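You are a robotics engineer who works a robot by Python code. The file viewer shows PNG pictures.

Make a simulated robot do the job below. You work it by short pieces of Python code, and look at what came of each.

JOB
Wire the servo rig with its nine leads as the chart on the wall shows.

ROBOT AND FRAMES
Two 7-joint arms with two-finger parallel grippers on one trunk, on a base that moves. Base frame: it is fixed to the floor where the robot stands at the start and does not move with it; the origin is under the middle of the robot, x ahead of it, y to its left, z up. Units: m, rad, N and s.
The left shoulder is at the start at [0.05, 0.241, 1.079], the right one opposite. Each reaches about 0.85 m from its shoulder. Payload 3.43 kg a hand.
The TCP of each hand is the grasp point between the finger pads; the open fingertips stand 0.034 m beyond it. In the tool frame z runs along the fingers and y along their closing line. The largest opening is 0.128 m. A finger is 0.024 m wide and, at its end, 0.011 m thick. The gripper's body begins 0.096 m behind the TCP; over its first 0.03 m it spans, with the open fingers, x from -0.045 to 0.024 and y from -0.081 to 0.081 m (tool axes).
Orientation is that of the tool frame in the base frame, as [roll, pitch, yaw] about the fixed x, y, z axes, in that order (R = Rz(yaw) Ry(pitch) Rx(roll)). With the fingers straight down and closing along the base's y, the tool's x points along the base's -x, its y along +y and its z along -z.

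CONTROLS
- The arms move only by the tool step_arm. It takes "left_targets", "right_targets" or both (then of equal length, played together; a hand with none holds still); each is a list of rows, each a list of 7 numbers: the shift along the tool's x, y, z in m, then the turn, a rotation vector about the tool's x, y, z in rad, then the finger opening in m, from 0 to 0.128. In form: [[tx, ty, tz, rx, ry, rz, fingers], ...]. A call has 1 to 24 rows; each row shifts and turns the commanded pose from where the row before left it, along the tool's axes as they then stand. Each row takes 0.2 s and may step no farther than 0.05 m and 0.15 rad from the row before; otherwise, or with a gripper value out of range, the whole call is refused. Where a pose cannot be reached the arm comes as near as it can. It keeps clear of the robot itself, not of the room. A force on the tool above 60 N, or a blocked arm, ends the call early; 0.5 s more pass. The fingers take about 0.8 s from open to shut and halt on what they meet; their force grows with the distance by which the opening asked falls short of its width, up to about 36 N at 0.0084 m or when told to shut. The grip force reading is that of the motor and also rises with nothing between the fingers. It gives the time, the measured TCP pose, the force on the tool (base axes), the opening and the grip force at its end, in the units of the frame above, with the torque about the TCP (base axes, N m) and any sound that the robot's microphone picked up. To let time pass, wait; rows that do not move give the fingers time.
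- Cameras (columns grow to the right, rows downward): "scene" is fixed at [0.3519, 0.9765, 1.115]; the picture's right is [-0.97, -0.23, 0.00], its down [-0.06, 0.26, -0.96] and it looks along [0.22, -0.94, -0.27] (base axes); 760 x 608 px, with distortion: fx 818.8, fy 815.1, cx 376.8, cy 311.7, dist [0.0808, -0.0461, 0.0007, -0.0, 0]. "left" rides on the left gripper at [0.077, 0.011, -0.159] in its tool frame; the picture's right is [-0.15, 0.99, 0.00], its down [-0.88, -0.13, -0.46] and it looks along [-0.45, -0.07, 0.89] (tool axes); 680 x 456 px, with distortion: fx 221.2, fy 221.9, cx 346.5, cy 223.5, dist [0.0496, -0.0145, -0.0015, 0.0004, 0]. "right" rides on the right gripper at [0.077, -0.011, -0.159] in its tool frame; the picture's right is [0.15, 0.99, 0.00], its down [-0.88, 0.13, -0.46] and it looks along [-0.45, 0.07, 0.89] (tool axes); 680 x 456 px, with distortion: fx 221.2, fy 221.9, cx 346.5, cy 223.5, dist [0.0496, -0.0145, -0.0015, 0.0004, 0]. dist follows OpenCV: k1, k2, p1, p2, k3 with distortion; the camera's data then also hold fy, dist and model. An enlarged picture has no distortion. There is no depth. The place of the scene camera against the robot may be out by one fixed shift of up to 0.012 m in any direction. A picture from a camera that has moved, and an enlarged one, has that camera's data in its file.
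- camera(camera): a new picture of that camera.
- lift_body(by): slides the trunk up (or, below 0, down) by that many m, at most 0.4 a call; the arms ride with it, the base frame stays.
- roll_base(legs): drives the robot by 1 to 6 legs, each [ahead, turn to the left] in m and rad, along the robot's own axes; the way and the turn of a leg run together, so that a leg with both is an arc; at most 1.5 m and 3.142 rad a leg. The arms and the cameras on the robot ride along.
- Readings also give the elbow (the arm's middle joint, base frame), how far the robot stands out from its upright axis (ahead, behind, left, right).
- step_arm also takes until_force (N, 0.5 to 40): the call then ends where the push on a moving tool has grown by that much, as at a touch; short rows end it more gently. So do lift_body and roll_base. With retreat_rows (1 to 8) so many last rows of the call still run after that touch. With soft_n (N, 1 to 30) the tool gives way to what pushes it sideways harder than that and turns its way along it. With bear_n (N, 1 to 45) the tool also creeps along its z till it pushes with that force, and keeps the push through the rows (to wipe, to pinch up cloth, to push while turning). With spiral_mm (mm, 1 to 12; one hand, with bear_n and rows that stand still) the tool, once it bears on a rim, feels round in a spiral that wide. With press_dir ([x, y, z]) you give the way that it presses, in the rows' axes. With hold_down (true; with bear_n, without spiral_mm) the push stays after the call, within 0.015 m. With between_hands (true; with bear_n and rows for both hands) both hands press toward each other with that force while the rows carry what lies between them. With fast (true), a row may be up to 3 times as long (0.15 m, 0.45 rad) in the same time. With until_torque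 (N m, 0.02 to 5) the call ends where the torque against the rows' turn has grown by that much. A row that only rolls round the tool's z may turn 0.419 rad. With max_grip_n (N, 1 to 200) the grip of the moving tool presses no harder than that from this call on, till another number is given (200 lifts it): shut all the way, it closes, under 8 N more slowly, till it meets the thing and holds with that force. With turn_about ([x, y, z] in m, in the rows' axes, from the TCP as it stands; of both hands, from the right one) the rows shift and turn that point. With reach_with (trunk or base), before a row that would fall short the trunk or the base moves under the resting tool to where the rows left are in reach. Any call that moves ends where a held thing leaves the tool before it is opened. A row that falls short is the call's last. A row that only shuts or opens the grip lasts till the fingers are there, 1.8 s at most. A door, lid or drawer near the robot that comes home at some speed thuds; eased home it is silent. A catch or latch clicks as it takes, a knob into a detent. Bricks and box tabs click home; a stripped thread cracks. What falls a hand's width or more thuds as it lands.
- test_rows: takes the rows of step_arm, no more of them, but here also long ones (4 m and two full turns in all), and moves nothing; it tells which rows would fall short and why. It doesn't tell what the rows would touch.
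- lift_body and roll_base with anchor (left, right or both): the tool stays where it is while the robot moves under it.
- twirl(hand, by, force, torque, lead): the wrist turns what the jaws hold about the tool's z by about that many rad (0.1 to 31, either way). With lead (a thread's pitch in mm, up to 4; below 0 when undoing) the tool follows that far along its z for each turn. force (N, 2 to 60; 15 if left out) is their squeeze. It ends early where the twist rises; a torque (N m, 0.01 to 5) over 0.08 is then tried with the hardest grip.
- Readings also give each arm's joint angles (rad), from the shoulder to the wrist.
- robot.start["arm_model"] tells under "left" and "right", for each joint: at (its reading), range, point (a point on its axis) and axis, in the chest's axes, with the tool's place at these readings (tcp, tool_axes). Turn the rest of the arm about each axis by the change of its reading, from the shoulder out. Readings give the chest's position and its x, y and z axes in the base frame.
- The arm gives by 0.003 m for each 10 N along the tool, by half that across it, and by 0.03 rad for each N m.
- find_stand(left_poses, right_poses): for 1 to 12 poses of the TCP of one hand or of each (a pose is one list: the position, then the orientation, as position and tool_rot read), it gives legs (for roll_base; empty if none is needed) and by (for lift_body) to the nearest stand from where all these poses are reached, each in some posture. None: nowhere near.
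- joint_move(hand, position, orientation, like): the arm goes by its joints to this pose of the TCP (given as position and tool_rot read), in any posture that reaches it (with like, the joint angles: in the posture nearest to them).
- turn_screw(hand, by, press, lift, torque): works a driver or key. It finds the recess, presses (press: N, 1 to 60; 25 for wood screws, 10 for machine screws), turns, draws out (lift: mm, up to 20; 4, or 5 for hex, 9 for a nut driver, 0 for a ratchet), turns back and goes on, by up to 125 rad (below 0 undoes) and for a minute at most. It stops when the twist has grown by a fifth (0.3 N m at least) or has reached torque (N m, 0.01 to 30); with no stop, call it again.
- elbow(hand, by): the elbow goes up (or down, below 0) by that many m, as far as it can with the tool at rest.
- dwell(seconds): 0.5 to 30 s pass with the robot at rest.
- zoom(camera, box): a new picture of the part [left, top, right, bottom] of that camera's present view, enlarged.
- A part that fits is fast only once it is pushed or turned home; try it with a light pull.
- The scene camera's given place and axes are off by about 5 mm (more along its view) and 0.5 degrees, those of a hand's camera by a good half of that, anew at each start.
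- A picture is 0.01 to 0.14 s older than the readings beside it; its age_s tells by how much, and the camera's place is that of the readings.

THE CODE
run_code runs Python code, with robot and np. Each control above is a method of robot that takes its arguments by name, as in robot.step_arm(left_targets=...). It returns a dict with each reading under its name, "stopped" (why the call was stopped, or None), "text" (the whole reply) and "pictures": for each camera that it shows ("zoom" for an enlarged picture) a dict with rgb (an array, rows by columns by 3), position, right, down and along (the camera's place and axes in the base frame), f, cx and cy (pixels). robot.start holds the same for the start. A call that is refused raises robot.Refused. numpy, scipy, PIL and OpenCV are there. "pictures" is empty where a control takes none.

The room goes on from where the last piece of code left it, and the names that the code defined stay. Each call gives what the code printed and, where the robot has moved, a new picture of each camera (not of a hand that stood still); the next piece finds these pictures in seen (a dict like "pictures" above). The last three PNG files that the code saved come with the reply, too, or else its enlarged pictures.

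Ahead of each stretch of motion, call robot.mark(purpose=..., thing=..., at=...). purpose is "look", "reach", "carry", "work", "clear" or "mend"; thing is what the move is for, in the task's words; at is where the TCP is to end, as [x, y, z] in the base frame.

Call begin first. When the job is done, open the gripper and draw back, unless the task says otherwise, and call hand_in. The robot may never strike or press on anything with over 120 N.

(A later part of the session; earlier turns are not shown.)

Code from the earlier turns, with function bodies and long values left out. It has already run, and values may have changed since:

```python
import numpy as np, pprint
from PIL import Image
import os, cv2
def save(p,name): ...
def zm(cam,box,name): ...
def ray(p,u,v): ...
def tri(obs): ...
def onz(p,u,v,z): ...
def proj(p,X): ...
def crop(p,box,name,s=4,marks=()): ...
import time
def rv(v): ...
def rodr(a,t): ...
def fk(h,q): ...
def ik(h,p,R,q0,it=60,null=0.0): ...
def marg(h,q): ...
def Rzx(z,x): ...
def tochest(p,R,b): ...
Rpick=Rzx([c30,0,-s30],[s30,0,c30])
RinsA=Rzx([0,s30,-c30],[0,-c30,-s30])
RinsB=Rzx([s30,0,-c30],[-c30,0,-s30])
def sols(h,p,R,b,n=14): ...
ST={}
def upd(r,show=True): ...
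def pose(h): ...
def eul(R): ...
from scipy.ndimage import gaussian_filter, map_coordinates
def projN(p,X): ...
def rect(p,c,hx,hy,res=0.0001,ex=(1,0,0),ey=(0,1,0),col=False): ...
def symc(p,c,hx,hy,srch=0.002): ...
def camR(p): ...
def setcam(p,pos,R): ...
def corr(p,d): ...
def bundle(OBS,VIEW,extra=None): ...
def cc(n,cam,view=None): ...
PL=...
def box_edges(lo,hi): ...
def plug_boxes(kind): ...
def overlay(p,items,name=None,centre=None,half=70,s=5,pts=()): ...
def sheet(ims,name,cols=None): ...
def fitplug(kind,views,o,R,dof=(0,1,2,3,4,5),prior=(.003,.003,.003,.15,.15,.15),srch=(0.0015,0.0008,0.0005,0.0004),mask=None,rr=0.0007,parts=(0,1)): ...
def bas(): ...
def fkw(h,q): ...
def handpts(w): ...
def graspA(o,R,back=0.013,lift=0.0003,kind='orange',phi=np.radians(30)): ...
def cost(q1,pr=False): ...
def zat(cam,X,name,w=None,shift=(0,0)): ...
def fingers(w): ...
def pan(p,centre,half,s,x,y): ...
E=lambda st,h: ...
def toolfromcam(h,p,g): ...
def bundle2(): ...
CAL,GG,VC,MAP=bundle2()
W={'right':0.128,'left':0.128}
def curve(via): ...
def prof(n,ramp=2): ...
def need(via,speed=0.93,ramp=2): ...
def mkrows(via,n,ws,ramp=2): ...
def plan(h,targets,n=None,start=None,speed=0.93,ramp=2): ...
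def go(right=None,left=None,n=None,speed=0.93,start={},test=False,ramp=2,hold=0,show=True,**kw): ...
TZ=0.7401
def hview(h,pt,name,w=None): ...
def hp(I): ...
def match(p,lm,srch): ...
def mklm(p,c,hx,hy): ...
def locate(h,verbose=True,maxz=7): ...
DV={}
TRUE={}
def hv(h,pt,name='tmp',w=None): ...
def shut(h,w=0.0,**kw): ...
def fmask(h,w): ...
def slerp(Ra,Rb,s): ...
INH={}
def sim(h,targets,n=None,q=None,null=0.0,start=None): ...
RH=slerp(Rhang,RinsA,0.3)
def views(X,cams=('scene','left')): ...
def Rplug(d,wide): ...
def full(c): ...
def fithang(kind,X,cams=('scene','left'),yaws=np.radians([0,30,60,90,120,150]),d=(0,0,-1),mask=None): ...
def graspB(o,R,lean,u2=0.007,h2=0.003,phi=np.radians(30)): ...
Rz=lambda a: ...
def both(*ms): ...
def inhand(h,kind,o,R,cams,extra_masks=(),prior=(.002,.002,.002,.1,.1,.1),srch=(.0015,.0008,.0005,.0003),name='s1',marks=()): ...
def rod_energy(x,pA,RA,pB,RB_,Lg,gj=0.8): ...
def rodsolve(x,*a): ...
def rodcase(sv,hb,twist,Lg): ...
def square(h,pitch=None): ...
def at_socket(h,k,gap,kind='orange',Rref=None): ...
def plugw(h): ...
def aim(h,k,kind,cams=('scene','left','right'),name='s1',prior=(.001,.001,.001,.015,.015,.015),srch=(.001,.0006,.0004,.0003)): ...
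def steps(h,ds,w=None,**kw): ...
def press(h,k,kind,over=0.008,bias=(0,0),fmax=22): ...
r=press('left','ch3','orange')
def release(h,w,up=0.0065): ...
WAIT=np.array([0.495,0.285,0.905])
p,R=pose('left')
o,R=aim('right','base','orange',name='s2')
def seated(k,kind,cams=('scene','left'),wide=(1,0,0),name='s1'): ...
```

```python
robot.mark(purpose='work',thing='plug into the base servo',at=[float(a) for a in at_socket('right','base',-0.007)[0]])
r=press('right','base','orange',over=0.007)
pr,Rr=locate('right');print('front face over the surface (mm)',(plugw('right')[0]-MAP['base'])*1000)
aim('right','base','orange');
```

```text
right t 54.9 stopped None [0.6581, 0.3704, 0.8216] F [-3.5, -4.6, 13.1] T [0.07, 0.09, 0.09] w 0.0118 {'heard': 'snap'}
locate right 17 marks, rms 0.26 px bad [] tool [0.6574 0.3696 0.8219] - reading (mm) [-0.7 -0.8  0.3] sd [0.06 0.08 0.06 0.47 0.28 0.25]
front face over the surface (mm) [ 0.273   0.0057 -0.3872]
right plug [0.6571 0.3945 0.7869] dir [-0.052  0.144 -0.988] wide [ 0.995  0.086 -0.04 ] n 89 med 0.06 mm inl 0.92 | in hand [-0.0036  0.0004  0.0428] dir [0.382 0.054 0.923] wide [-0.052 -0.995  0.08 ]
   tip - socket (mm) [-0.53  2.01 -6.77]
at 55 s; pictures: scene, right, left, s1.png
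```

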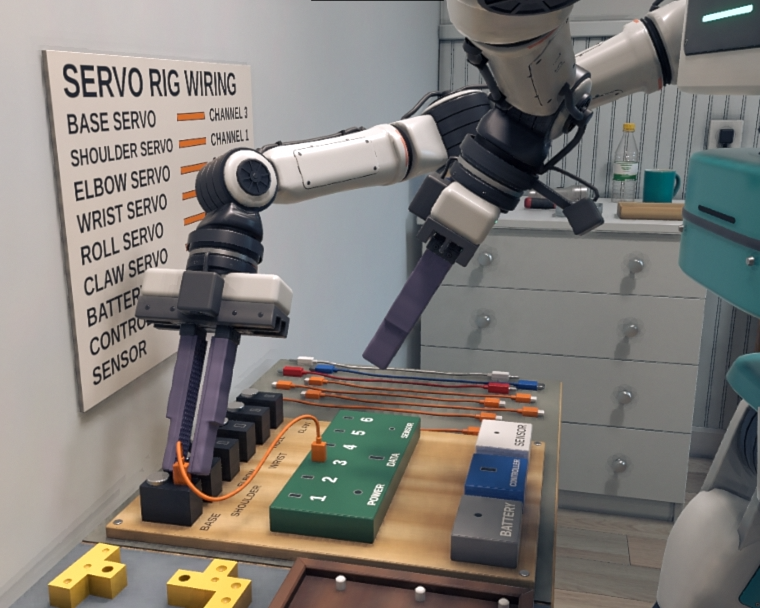

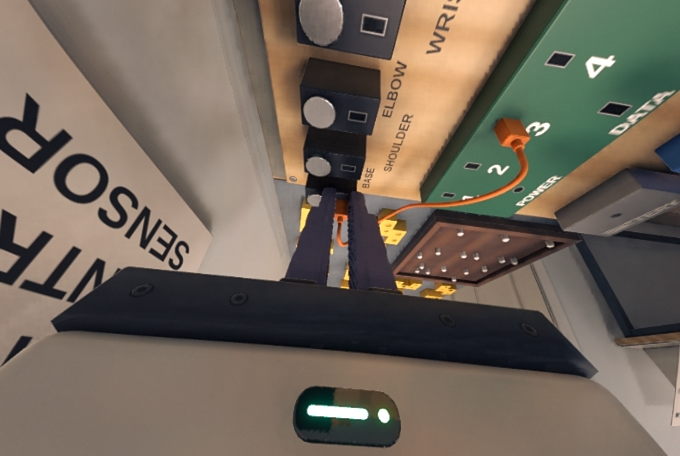

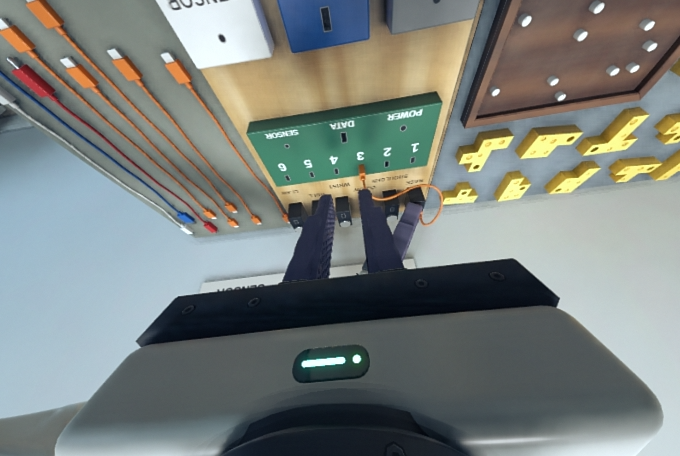

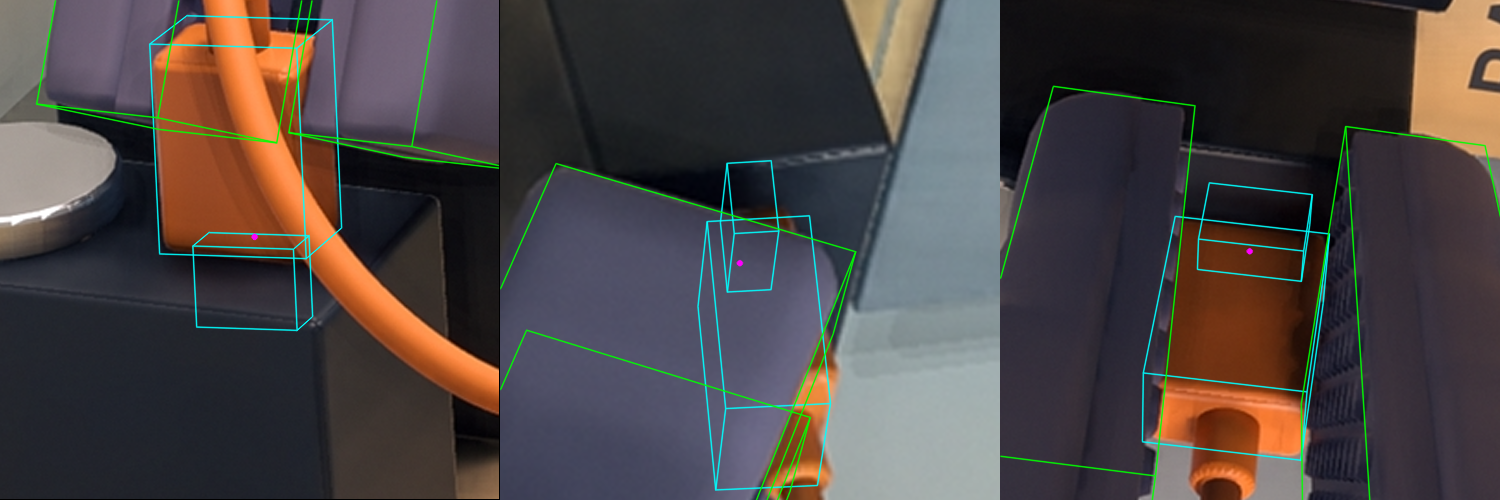

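```python
i4=cc('i4','right','r2');h3=cc('h3','right','r1')
def topview(p,z,x0,x1,y0,y1,res=0.0002):
    return rect(p,[(x0+x1)/2,(y0+y1)/2,z],(x1-x0)/2,(y1-y0)/2,res,col=True)
A=topview(h3,TZ+0.002,0.58,0.73,0.10,0.18);B=topview(h3,0.7523,0.58,0.73,0.10,0.18);C=topview(i4,0.7523,0.58,0.73,0.10,0.18)
for x in np.arange(0.60,0.70,0.01):
    z=TZ+0.0016+0.0024*np.clip((x-0.63)/0.05,0,1)
    row=topview(h3,z,x-.0002,x+.0002,0.125,0.1565)[1].astype(float);m=np.clip(row[:,0]-row[:,2]-90,0,None);print(round(x,3),'cable y',round(0.125+0.0002*(m*np.arange(len(m))).sum()/m.sum(),4))
for im in(B,C):
    for y in(0.155,0.16): cv2.line(im,(int((y-.1)/.0002),0),(int((y-.1)/.0002),60),(0,255,255),1);cv2.line(im,(int((y-.1)/.0002),500),(int((y-.1)/.0002),750),(0,255,255),1)
sheet([A,B,C],'s1')
```

```text
0.6 cable y 0.1426
0.61 cable y 0.1442
0.62 cable y 0.1455
0.63 cable y 0.1466
0.64 cable y 0.147
0.65 cable y 0.1469
0.66 cable y 0.1469
0.67 cable y 0.147
0.68 cable y 0.1474
0.69 cable y 0.1483
at 55 s; pictures: s1.png
```

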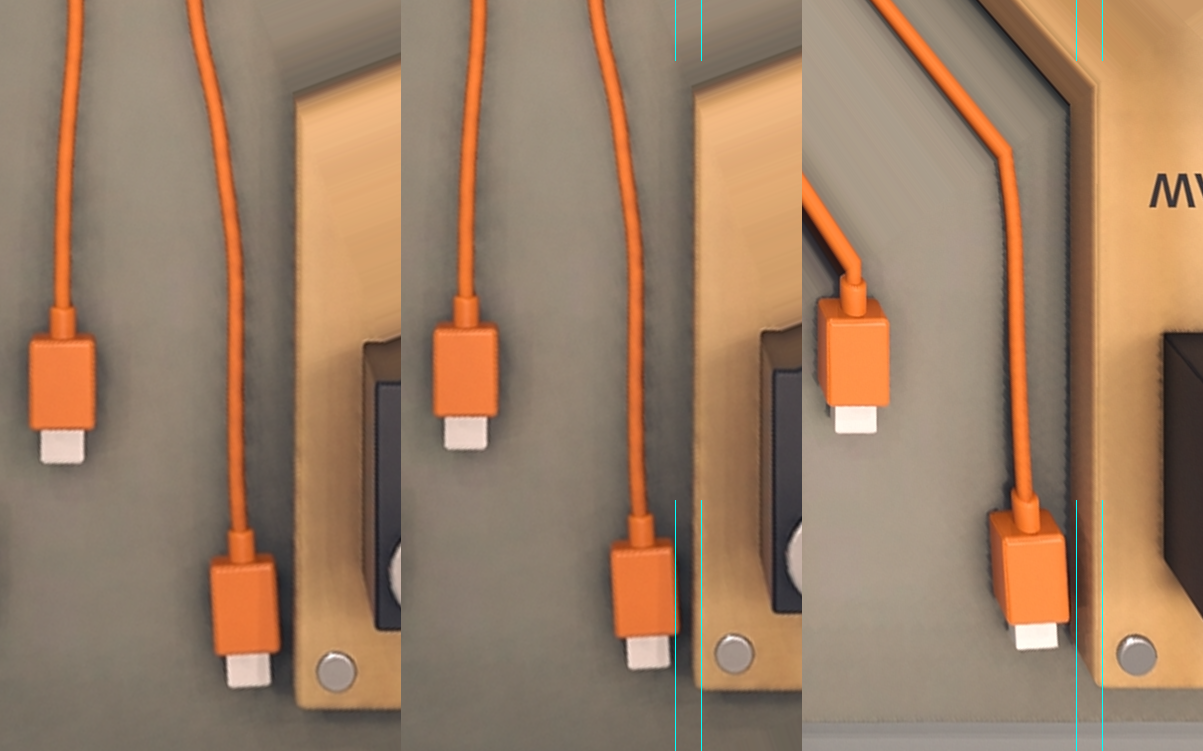

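```python
def boxpts(lo,hi,d=0.008):
    g=[np.linspace(a,b,max(2,int(np.ceil((b-a)/d))+1)) for a,b in zip(lo,hi)];G=np.stack(np.meshgrid(*g,indexing='ij'),-1).reshape(-1,3)
    return G[np.any((np.abs(G-lo)<1e-9)|(np.abs(G-hi)<1e-9),axis=1)]
def handcloud(h,w):
    s=-1 if h=='right' else 1;P=[]
    for sg in(-1,1):
        for z0,z1,t in[(-0.006,0.034,0.0115),(-0.05,-0.006,0.019),(-0.096,-0.05,0.025)]:
            P.append(boxpts(np.array([-.012,w/2,z0]),np.array([.012,w/2+t,z1]),0.005)*[1,sg,1])
    P+=[boxpts(np.array([-.024,-.072,-.15]),np.array([.026,.072,-.096])),boxpts(np.array([-.046,-.02,-.14]),np.array([-.02,.02,-.1])),boxpts(np.array([-.04,-.04,-.28]),np.array([.04,.04,-.15]),.015),boxpts(np.array([.06,s*.011-.018,-.185]),np.array([.1,s*.011+.018,-.148]))]
    return np.vstack(P)
ENV={'table':([.346,-.071,.70],[.737,1.,.7401]),'wall':([.749,-1,0],[.9,1.5,2]),'board':([.3575,.1585,.74],[.7175,.4185,.7523]),'hub':([.487,.181,.75],[.576,.396,.7768]),'boxes':([.366,.168,.75],[.426,.409,.7768])}
for k in['base','shoulder','elbow','wrist','roll','claw']: c=MAP[k];ENV[k]=([.646,c[1]-.011,.75],[.688,c[1]+.011,.7868]);ENV[k+' horn']=([.669,c[1]-.009,.78],[.686,c[1]+.009,.7908])
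def addplug(k,kind):
    m=PL[kind];c=MAP[k];ENV['plug '+k]=(c-[m['W']/2,m['H']/2,0],c+[m['W']/2,m['H']/2,m['L']+0.006])
addplug('ch3','orange');addplug('base','orange')
def clear(h,targets,n=None,start=None,lim=0.006,skip=()):
    rows,Ps,Rs=plan(h,targets,max(n or 0,30),start);out={}
    for i,(row,p,R) in enumerate(zip(rows,Ps,Rs)):
        X=p+handcloud(h,max(row[6],0.012))@R.T
        for k,(lo,hi) in ENV.items():
            if k in skip: continue
            D=np.maximum(np.array(lo)-X,X-np.array(hi));d=(np.linalg.norm(np.maximum(D,0),axis=1)+np.minimum(D.max(1),0)).min()
            if d<lim and d<out.get(k,(9,))[0]: out[k]=(round(d,4),round((i+1)/len(rows),2))
    print('clearance',h,{k:(round(v[0]*1000,1),v[1]) for k,v in out.items()})
def atc1(x,y,z=0.0005,R=Rpick): return np.array([x,y,TZ+z])-R@[-0.012,0,0.034]
pr,Rr=TRUE['right'];hov6=atc1(0.588,0.1385,0.018)
def leaveA(p,R,phov,Rhov,w=0.019):
    return [(p+[0,-0.03,0.045],R),(np.array([0.645,min(p[1]-0.08,phov[1]+0.04),0.90]),slerp(R,Rhov,0.4)),(phov+[-0.005,0,0.045],slerp(R,Rhov,0.92),w),(phov,Rhov,w)]
W0=W['right'];W['right']=0.02
rt=leaveA(pr,Rr,hov6,Rpick,0.012);clear('right',rt,start=TRUE['right']);go(right=rt,start=TRUE,test=True)
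go(right=rt+[(atc1(0.59,0.1385),Rpick),(atc1(0.675,0.1385),Rpick)],start=TRUE,test=True,n=24)
W['right']=W0;sheet([np.zeros((8,8,3),np.uint8)],'s1')
```

```text
clearance right {'plug base': (np.float64(3.4), 0.03)}
19 every row is in reach
24 every row is in reach
at 55 s; pictures: scene, s1.png
```

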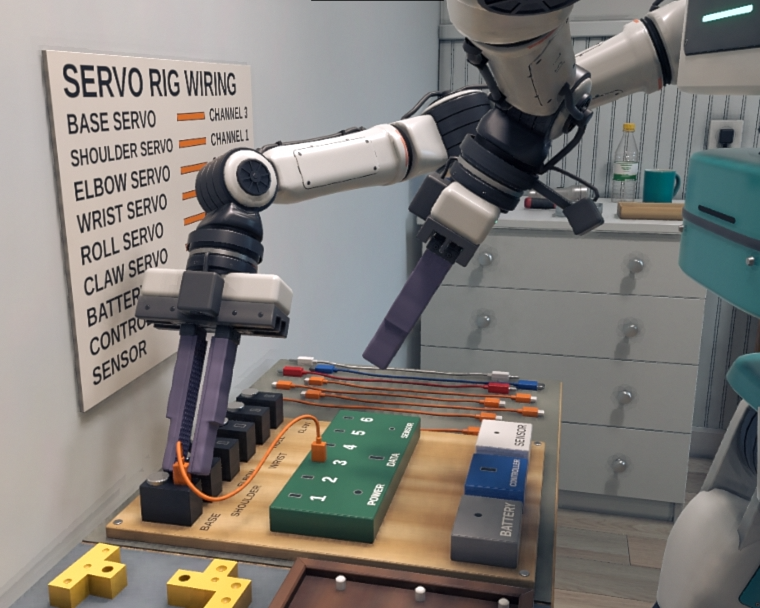

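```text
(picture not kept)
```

```python
robot.mark(purpose='clear',thing='plug in the base servo',at=[float(a) for a in pr+[0,-0.03,0.045]])
release('right',0.021,0.0055)
robot.mark(purpose='reach',thing='second orange lead, beside the board',at=[float(a) for a in hov6])
p,R=pose('right');go(right=leaveA(p,R,hov6,Rpick,0.012),n=19)
pr,Rr=locate('right');pl,Rl=locate('left');print(hov6)
ims=seated('base','orange',('scene','left'),name=None)
v=hv('right',[-0.012,0,0.045])
ims.append(overlay(v,[([([.55,.1585,TZ],[.7,.17,.7523])],np.zeros(3),np.eye(3)),(fingers(.012),atc1(0.59,0.1385),Rpick,(0,255,0))],centre=np.array([0.59,0.1385,TZ]),half=170,s=1.5,pts=[[x,0.141,TZ+.0016] for x in(0.58,0.59,0.60)]));sheet(ims,'s1')
```

```text
right t 56.2 stopped None [0.6592, 0.3707, 0.8203] F [-1.1, -1.1, 3.5] T [-0.01, 0.0, -0.05] w 0.0206 {'left_mean force': [0.21, -0.08, -0.01], 'right_mean force': [-1.02, -1.43, 2.8]}
t 60.5 stopped None
  right [0.5605, 0.1394, 0.7859] [-3.13, -1.044, -0.019] F [0.2, 0.7, 0.4] w 0.013 0.0 q [ 1.18  0.44 -2.24  2.   -0.04 -1.71 -0.85]
  left [0.4952, 0.2852, 0.9055] [-3.139, 0.521, -3.135] F [-0.2, 0.0, 0.5] w 0.024 0.0 q [ 1.62  0.27 -1.88  2.11 -2.22  1.36 -1.37]
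locate right 19 marks, rms 0.13 px bad [] tool [0.5602 0.1394 0.7861] - reading (mm) [-0.3 -0.   0.2] sd [0.06 0.09 0.09 0.39 0.33 0.25]
locate left 28 marks, rms 0.11 px bad [] tool [0.4951 0.2854 0.9056] - reading (mm) [-0.1  0.2  0.1] sd [0.15 0.16 0.06 0.48 0.41 0.38]
[0.5646 0.1385 0.7855]
base front face - socket (mm) [ 0.29  0.17 -0.21] dir [ 0.012  0.008 -1.   ] n 172 med 0.07 mm inl 0.87
at 60 s; pictures: scene, right, s1.png
```

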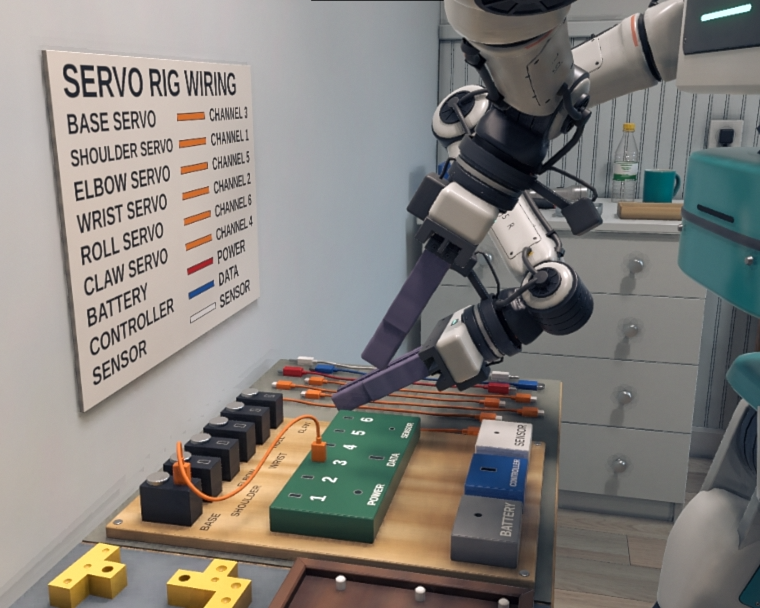

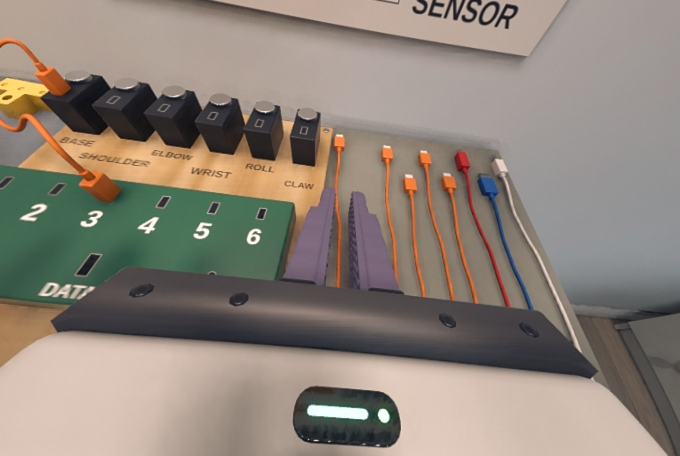

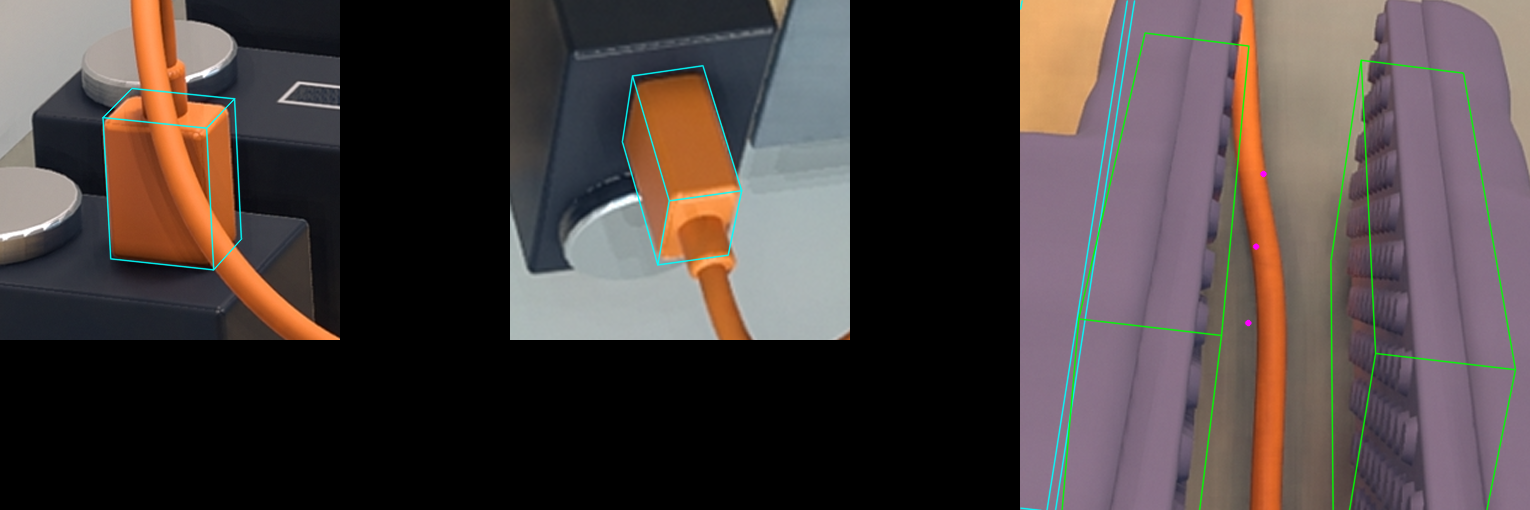

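```python
e=atc1(0.674,0.1388,0.0008)
rt=[(atc1(0.589,0.1385,0.004),Rpick),(atc1(0.597,0.1386,0.0008),Rpick),(e,Rpick)];clear('right',rt,start=TRUE['right'])
robot.mark(purpose='reach',thing='cable of the second orange lead',at=[float(a) for a in e])
go(right=rt,start=TRUE,n=10);shut('right',0.0005)
pr,Rr=locate('right');print(e);v=hv('right',[-0.005,0,0.055],w=150);Image.fromarray(v['rgb']).save('s1.png')
```

```text
clearance right {'board': (np.float64(2.1), 0.1), 'table': (np.float64(0.8), 0.27)}
t 63.1 stopped None
  right [0.6529, 0.139, 0.7681] [3.138, -1.047, 0.003] F [-0.3, -1.1, 2.0] w 0.0126 0.1 q [ 1.19  0.48 -2.15  1.73 -0.03 -1.4  -0.94]
  left [0.4952, 0.2852, 0.9057] [-3.139, 0.521, -3.135] F [-0.7, -0.6, 0.1] w 0.024 0.1 q [ 1.62  0.27 -1.88  2.11 -2.22  1.36 -1.37]
t 63.9 stopped None
  right [0.6518, 0.1408, 0.7672] [3.141, -1.049, 0.002] F [-0.2, 0.8, 2.8] w 0.0007 36.1 q [ 1.19  0.48 -2.14  1.73 -0.03 -1.4  -0.94]
  left [0.4951, 0.2853, 0.9056] [-3.139, 0.521, -3.135] F [0.5, -0.2, 0.0] w 0.024 0.0 q [ 1.62  0.27 -1.88  2.11 -2.22  1.36 -1.37]
locate right 8 marks, rms 0.14 px bad [] tool [0.6518 0.14   0.7677] - reading (mm) [ 0.  -0.8  0.5] sd [0.09 0.14 0.15 0.79 0.7  0.39]
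[0.6506 0.1388 0.7683]
at 64 s; pictures: scene, right, s1.png
```

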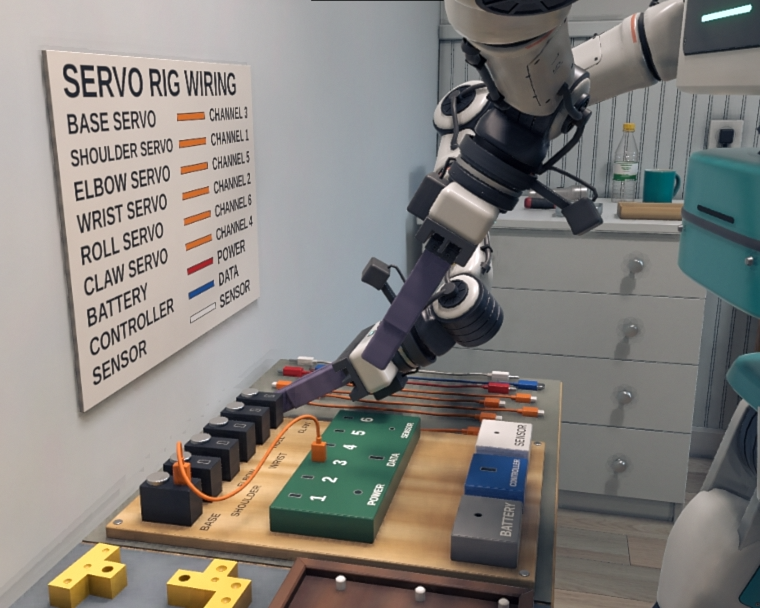

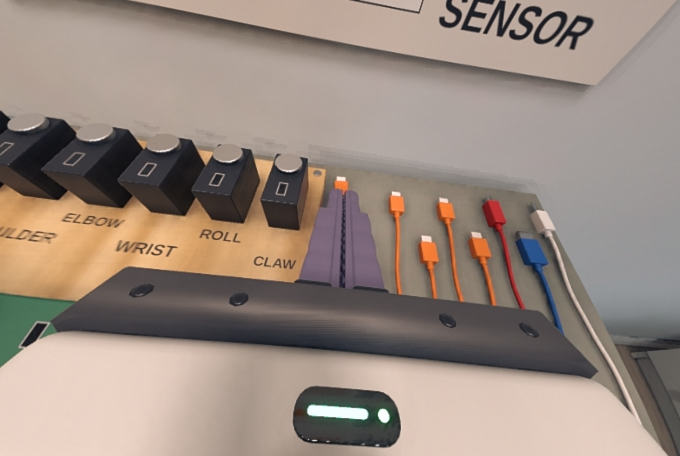

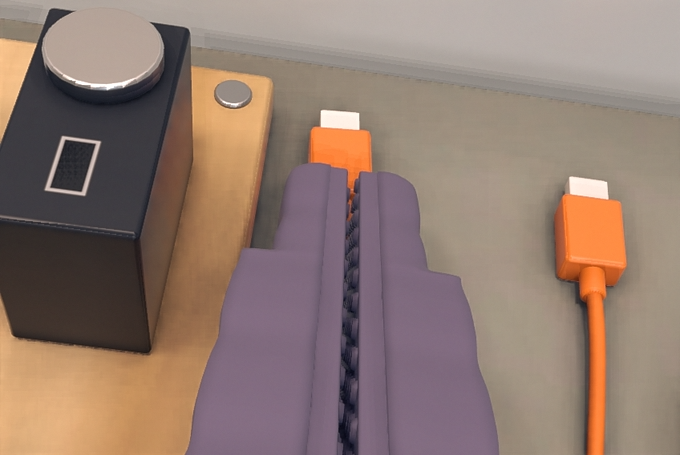

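```python
robot.mark(purpose='carry',thing='second orange lead, away from the board',at=[float(a) for a in pr+[-0.004,-0.016,0.001]])
r=steps('right',[[-0.0005,-0.003,0.004],[-0.001,-0.006,0.003],[-0.001,-0.005,-0.002],[-0.0015,-0.002,-0.004],[0,0,0],[0,0,0],[0,0,0],[0,0,0]],w=[0.0005]*5+[0.020]*3)
def farfit(kind,o,R,yaws=(0,),name='s1'):
    v=corr(zat('right',o,'tmp'),DV['right']);best=None;w=ST['right_grip_width'];p,Rt=TRUE['right']
    for yw in yaws:
        f=fitplug(kind,[v],o,Rz(yw)@R,dof=(0,1,5),mask=fmask('right',w),srch=(.0025,.0015,.0008,.0004));sc=int(f[2].split()[1])*float(f[2].split()[-1])
        if best is None or sc>best[0]: best=(sc,f)
    o,R,info=best[1];print('plug',o,'yaw deg %.1f'%np.degrees(eul(R)[2]),info)
    sheet([overlay(v,[(kind,o,R),(fingers(w),p,Rt,(0,255,0))],centre=o-R[:,0]*0.008,half=150,s=1.6)],name);return o,R
pr,Rr=locate('right');o,Ro=farfit('orange',np.array([0.706,0.127,TZ+0.004]),np.eye(3),yaws=(0,8,16))
```

```text
right t 66.4 stopped None [0.6495, 0.1233, 0.7688] F [-0.1, -0.9, 0.0] T [-0.03, 0.0, 0.0] w 0.0198 {'left_mean force': [-0.03, -0.02, 0.08], 'right_mean force': [0.13, -0.04, -0.12]}
locate right 8 marks, rms 0.11 px bad [] tool [0.6487 0.1224 0.7692] - reading (mm) [-0.8 -0.9  0.4] sd [0.08 0.15 0.16 0.76 0.67 0.4 ]
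plug [0.7073 0.1236 0.7441] yaw deg 1.3 n 108 med 0.06 mm inl 0.97
at 66 s; pictures: scene, right, s1.png
```

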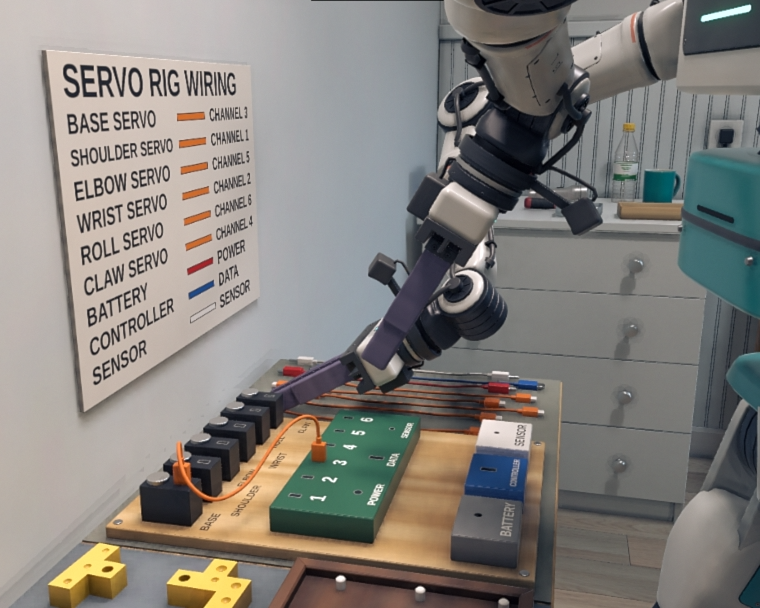

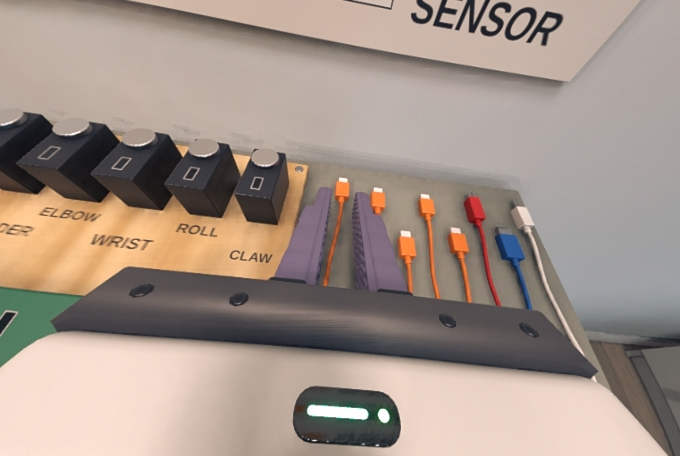

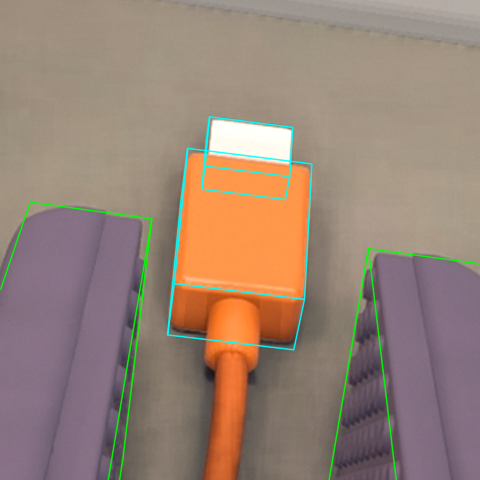

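```python
def grab(kind,o,Ro,back,via=None,n=4):
    pg,Rg=graspA(o,Ro,back=back,lift=0.0007)
    go(right=(via(pg,Rg) if via else [(pg+[-0.002,0,0.007],Rg)])+[(pg,Rg)],n=n,start=TRUE,show=False);shut('right')
    p,R=locate('right');print('grasp error mm',((p-pg)*1000).round(1))
    o2,R2=farfit(kind,o,Ro);INH['right']=(R.T@(o2-p)+[0.0004,0,-0.0004],R.T@R2);square('right');print(INH['right'][0],INH['right'][1][:,0]);return p,R
robot.mark(purpose='reach',thing='far plug of the second orange lead',at=[float(a) for a in graspA(o,Ro)[0]])
pg,Rg=grab('orange',o,Ro,0.0138,via=lambda pg,Rg:[(pg+[-0.014,0,0.001],Rg)])
RH2=Rz(-47)@RH
def liftpath(pg,Rg,pend,Rend=None,y3=0.13):
    return [(pg+[-0.03,0,0.08],slerp(Rg,RinsA,0.17)),(np.array([0.575,pg[1]-0.03,0.96]),slerp(Rg,RinsA,0.62)),(np.array([0.558,y3,pend[2]-0.02]),Rz(-8)@RH),(np.array(pend),RH2 if Rend is None else Rend)]
rt=liftpath(pg,Rg,[0.538,0.222,1.088]);print(need([pose('right')]+rt));clear('right',rt,start=TRUE['right']);go(right=rt,start=TRUE,test=True,n=24);
```

```text
t 68.6 stopped None
  right [0.6707, 0.1226, 0.7681] [3.14, -1.049, 0.024] F [-2.6, -0.3, 3.3] w 0.0118 35.9 q [ 1.21  0.54 -2.15  1.72 -0.06 -1.31 -0.95]
  left [0.495, 0.2852, 0.9057] [-3.139, 0.521, -3.135] F [0.7, 0.7, -0.2] w 0.024 0.0 q [ 1.62  0.27 -1.88  2.11 -2.22  1.36 -1.37]
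locate right 6 marks, rms 0.12 px bad [] tool [0.6699 0.1226 0.7678] - reading (mm) [-0.8  0.  -0.3] sd [0.08 0.14 0.19 0.79 0.72 0.43]
grasp error mm [-0.2 -0.1 -0.3]
plug [0.7074 0.1235 0.7441] yaw deg 2.8 n 43 med 0.11 mm inl 0.91
[-0.0014 -0.      0.044 ] [ 0.4989 -0.      0.8667]
22
clearance right {}
24 every row is in reach
at 69 s; pictures: scene, right, s1.png
```

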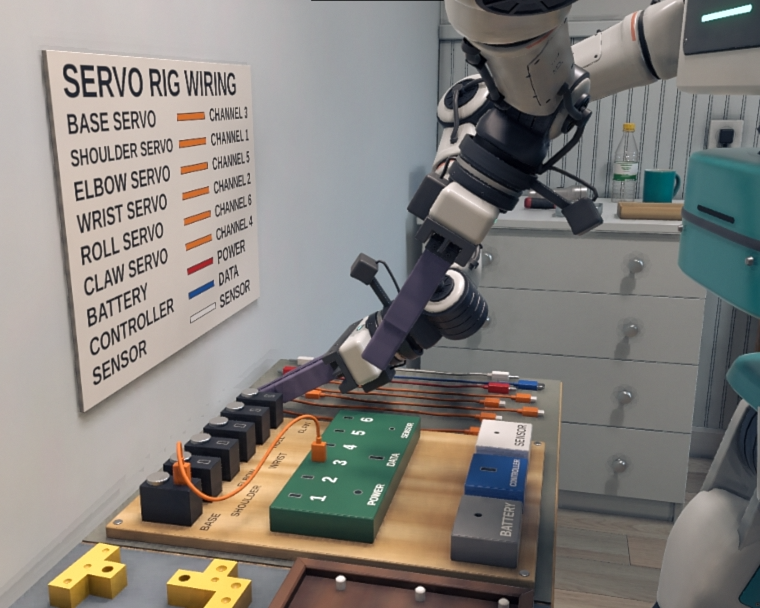

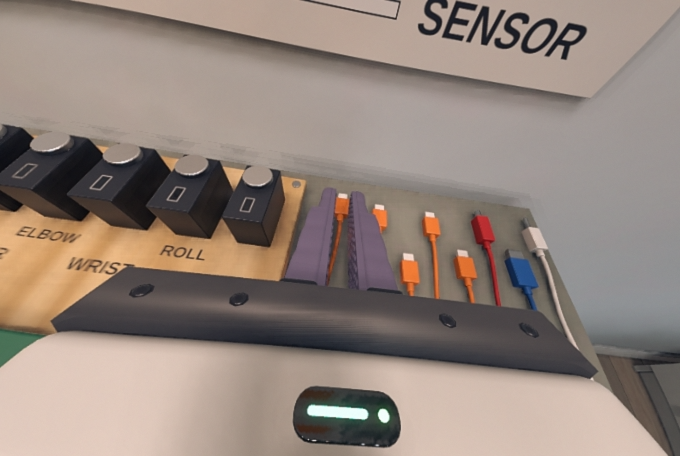

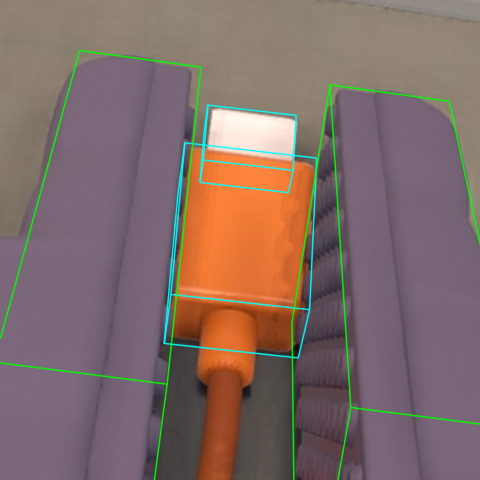

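```python
def colmask(rgb,kind):
    hsv=cv2.cvtColor(rgb,cv2.COLOR_RGB2HSV).astype(int);h,s,v=hsv[...,0],hsv[...,1],hsv[...,2]
    if kind=='orange': return (h>=5)&(h<=16)&(s>140)&(v>60)
    if kind=='red': return ((h<4)|(h>170))&(s>130)&(v>50)
    if kind=='blue': return (h>=103)&(h<=116)&(s>120)&(v>60)
    return (s<45)&(v>140)
def findhang(kind,X0,cams=('scene','right','left'),r=0.04):
    g=np.arange(-r,r,0.0015);G=np.stack(np.meshgrid(g,g,g[np.abs(g)<0.02],indexing='ij'),-1).reshape(-1,3)+X0;S=np.zeros(len(G))
    for c in cams:
        w=260 if c=='scene' else 200
        v=zat(c,X0,'tmp',w);v=v if c=='scene' else corr(v,DV[c]);sc=v['f']/((X0-v['position'])@v['along'])
        m=gaussian_filter(colmask(v['rgb'],kind).astype(np.float32),0.004*sc);uv=projN(v,G)
        S+=map_coordinates(m,uv.T[::-1],order=1)*(0.6 if c=='left' else 1)
    X=G[S.argmax()];print('hanging body near',X,'score %.2f'%S.max());return X
def settle():
    time.sleep(3.7)
robot.mark(purpose='carry',thing='second orange lead',at=[0.538,0.222,1.088])
go(right=rt,start=TRUE,n=24);settle()
pl,Rl=locate('left');pr,Rr=locate('right')
X=findhang('orange',np.array([0.563,0.26,0.852]))
oB,RB=fithang('orange',X,('scene','left','right'),mask=both(fmask('left',0.024),fmask('right',0.012)))
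```

```text
t 73.9 stopped None
  right [0.5371, 0.2222, 1.0877] [3.141, 0.159, -2.386] F [0.3, -0.2, -0.5] w 0.0118 36.1 q [ 1.84  0.5  -1.43  1.8   1.75 -1.66  0.78]
  left [0.4952, 0.2851, 0.9056] [-3.139, 0.521, -3.135] F [0.0, 0.4, -0.7] w 0.024 0.1 q [ 1.64  0.27 -1.87  2.12 -2.19  1.37 -1.37]
locate left 28 marks, rms 0.12 px bad [] tool [0.4951 0.2855 0.9057] - reading (mm) [-0.1  0.4  0.1] sd [0.15 0.16 0.06 0.48 0.41 0.38]
locate right 24 marks, rms 0.11 px bad [] tool [0.5375 0.2216 1.0882] - reading (mm) [ 0.4 -0.6  0.5] sd [0.38 0.37 0.18 0.79 0.72 0.5 ]
hanging body near [0.5575 0.259  0.8525] score 1.73
plug [0.5575 0.259  0.8427] dir [-0.038 -0.057 -0.998] wide [ 0.997  0.058 -0.041] yaw deg 3.3 n 205 med 0.07 mm inl 0.99
at 76 s; pictures: scene, right, s1.png
```

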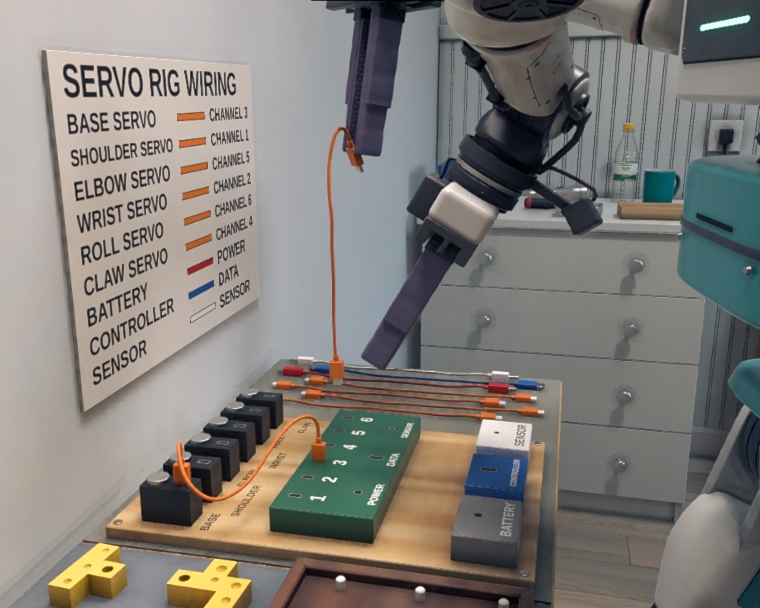

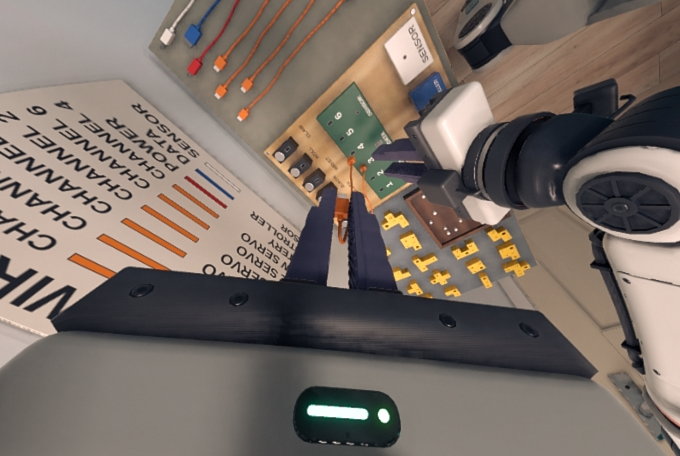

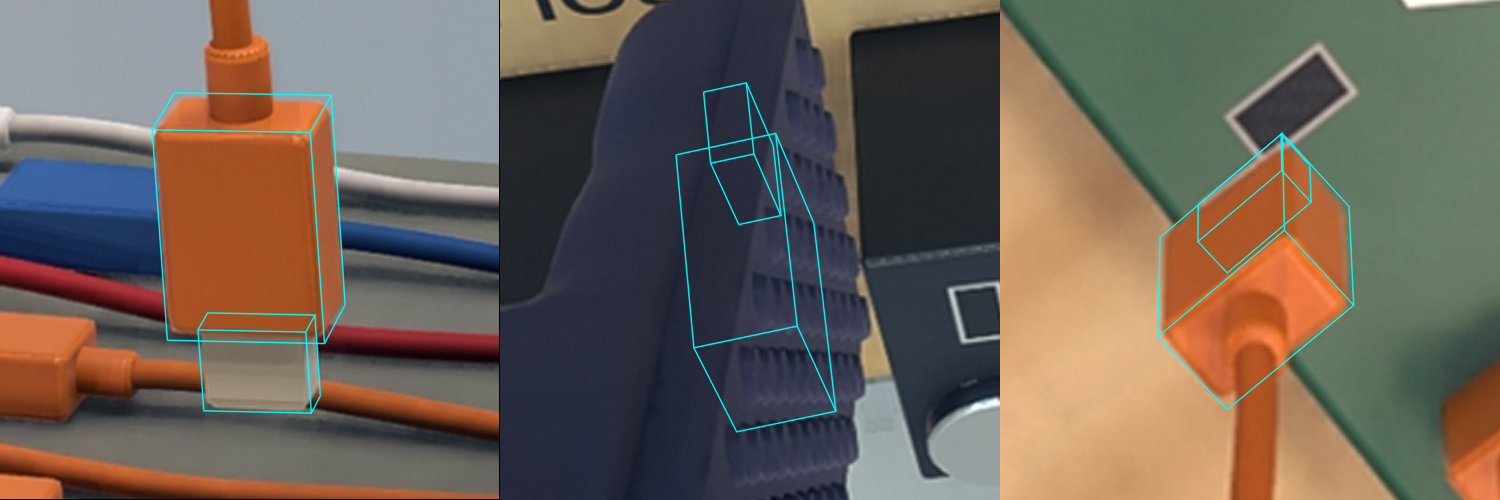

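```python
def takeB(kind,oB,RB,label,u2=0.008,h2=0.004,w=0.020,lean=None):
    if lean is None:
        c=[s*RB[:,i] for i in((1,2) if PL[kind]['rnd'] else (1,)) for s in(-1,1)];lean=min(c,key=lambda a:a[0]-0.15*a[1])
    pb,Rb_,u=graspB(oB,RB,lean,u2=u2,h2=h2)
    lt=[(pb+u*0.028+[0,0,0.007],Rb_,w+0.002),(pb,Rb_,w)];clear('left',lt,start=TRUE['left'])
    r=go(left=lt,start=TRUE,test=True,n=7)
    if 'every row' not in r['text']: return None
    robot.mark(purpose='reach',thing='hanging plug of the '+label,at=[float(a) for a in pb])
    go(left=lt,start=TRUE,n=max(6,need([pose('left')]+[t[:2] for t in lt])),show=False);shut('left')
    pl,Rl=locate('left');INH['left']=(Rl.T@(oB-pl)*[1,0,1],Rl.T@RB);square('left')
    o,R=inhand('left',kind,*plugw('left'),('scene','left'),prior=(.002,.002,.002,.015,.02,.02));square('left');return o,R
oB,RB=takeB('orange',oB,RB,'second orange lead')
def carry(kA,kB,kind,viaA=None,viaB=None,gapA=0.007,gapB=0.005,RA=None,RBr=None):
    pr,Rr=TRUE['right'];pl,Rl=TRUE['left']
    pA,RA_=at_socket('right',kA,gapA,kind,RA);pB_,RB_=at_socket('left',kB,gapB,kind,RBr)
    rt=(viaA(pA,RA_) if viaA else [(np.array([0.628,0.5*pr[1]+0.5*pA[1]-0.015,0.995]),slerp(Rr,RA_,0.55)),(pA+[0,-0.015,0.045],RA_)])+[(pA,RA_)]
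    lt=(viaB(pB_,RB_) if viaB else [(pB_+[0,0,0.02],RB_)])+[(pB_,RB_)]
    clear('right',rt,start=TRUE['right']);clear('left',lt,start=TRUE['left']);go(right=rt,left=lt,start=TRUE,test=True,n=16);return rt,lt
locate('right');rt,lt=carry('shoulder','ch1','orange',viaB=lambda p,R:[(np.array([p[0]-0.02,0.315,0.878]),R),(p+[-0.006,-0.004,0.024],R)])
```

```text
clearance left {}
7 every row is in reach
t 77.7 stopped None
  right [0.5372, 0.222, 1.0877] [3.135, 0.16, -2.389] F [0.8, 0.0, 0.3] w 0.0118 36.1 q [ 1.84  0.5  -1.43  1.8   1.75 -1.66  0.78]
  left [0.5453, 0.2608, 0.8802] [-3.076, 0.48, -3.057] F [0.0, 0.4, 0.4] w 0.0068 36.0 q [ 1.57  0.2  -1.85  1.86 -2.16  1.26 -1.46]
locate left 26 marks, rms 0.12 px bad [] tool [0.5444 0.2611 0.8818] - reading (mm) [-0.9  0.3  1.6] sd [0.14 0.14 0.07 0.51 0.46 0.35]
left plug [0.5576 0.2595 0.8426] dir [-0.037  0.025 -0.999] wide [ 0.999  0.035 -0.037] n 24 med 0.03 mm inl 1.00 | in hand [0.0065 0.     0.0409] dir [0.494 0.085 0.866] wide [-0.868 -0.017  0.497]
locate right 17 marks, rms 0.10 px bad [] tool [0.5378 0.2212 1.0881] - reading (mm) [ 0.6 -0.8  0.4] sd [0.39 0.37 0.2  0.82 0.73 0.51]
clearance right {}
clearance left {}
16 every row is in reach
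at 78 s; pictures: scene, left, s1.png
```

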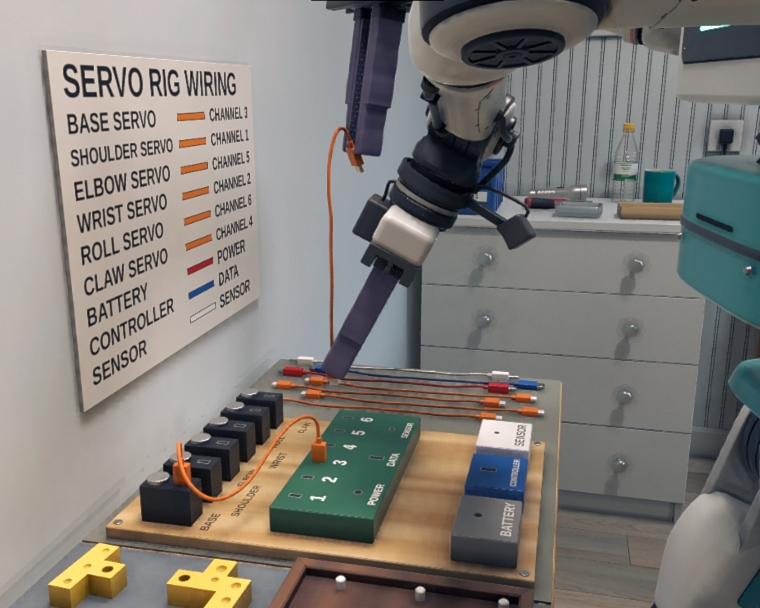

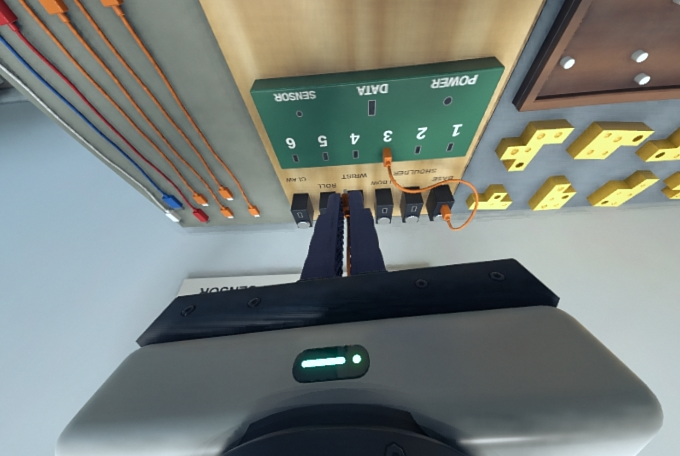

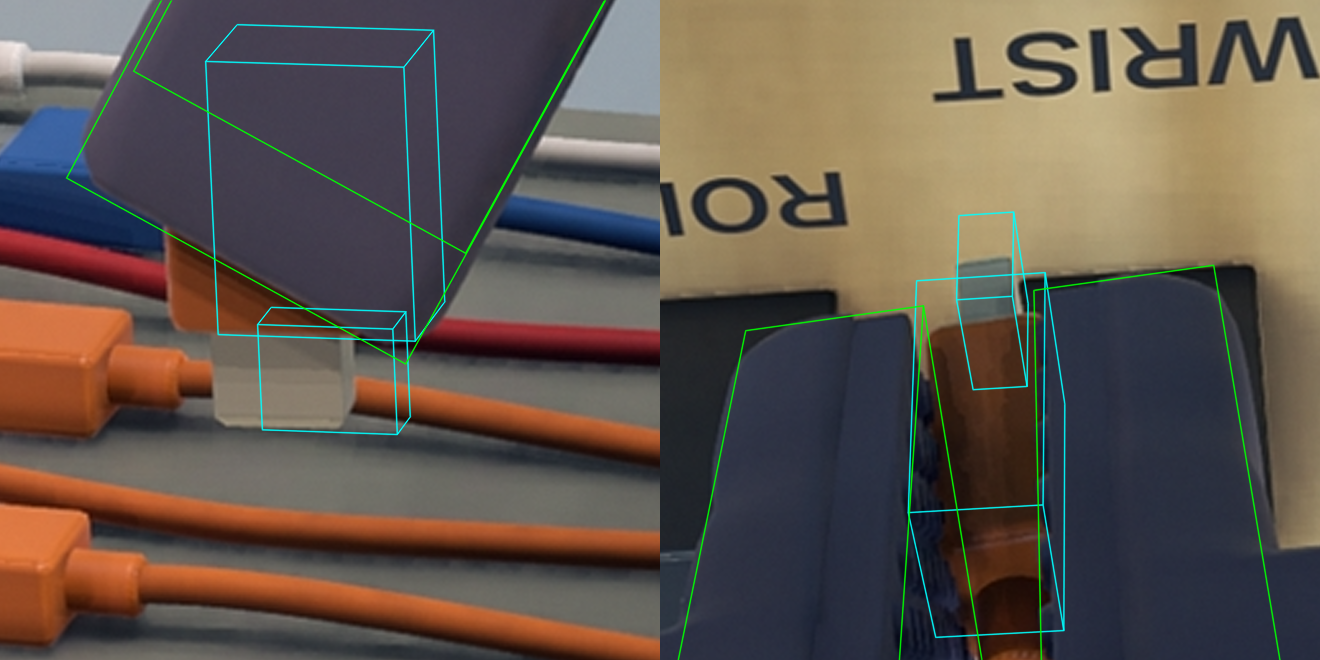

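```python
def inhand(h,kind,o,R,cams,extra_masks=(),prior=(.002,.002,.002,.1,.1,.1),srch=(.0015,.0008,.0005,.0003),name='s1',marks=(),offs=((0,0,0),),size=200):
    p,Rt=TRUE[h];w=ST[h+'_grip_width'];vs=views(o,cams);best=None
    for d in offs:
        f=fitplug(kind,vs,o+np.array(d),R,prior=prior,srch=srch,mask=both(fmask(h,w),*extra_masks));sc=int(f[2].split()[1])*float(f[2].split()[-1])
        if best is None or sc>best[0]: best=(sc,f)
    o,R,info=best[1]
    INH[h]=(Rt.T@(o-p),Rt.T@R);print(h,'plug',o,'dir',R[:,0].round(3),'wide',R[:,1].round(3),info,'| in hand',INH[h][0],'dir',INH[h][1][:,0].round(3))
    hf=lambda v:int(0.021*v['f']/((o-v['position'])@v['along']))
    sheet([overlay(v,[(kind,o,R),(fingers(w),p,Rt,(0,255,0))],centre=o+R[:,0]*0.001,half=hf(v),s=size/hf(v),pts=marks) for v in vs],name)
    return o,R
OFFS=[(x,0,0) for x in(0,-.0035,-.0018,.0018,.0035)]
INH['left']=(INH['left'][0],TRUE['left'][1].T@Rplug([0,0,-1],[1,0,0]));square('left')
inhand('left','orange',*plugw('left'),('scene','left'),prior=(.002,.002,.002,.01,.03,.03),offs=OFFS);square('left')
rt,lt=carry('shoulder','ch1','orange',viaB=lambda p,R:[(np.array([p[0]-0.02,0.315,0.878]),R),(p+[-0.006,-0.004,0.024],R)])
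```

```text
left plug [0.561  0.2597 0.8426] dir [-0.069  0.031 -0.997] wide [ 0.989  0.131 -0.064] n 65 med 0.06 mm inl 0.98 | in hand [0.0035 0.     0.0424] dir [0.52  0.093 0.849]
clearance right {}
clearance left {}
16 every row is in reach
at 78 s; pictures: scene, s1.png
```

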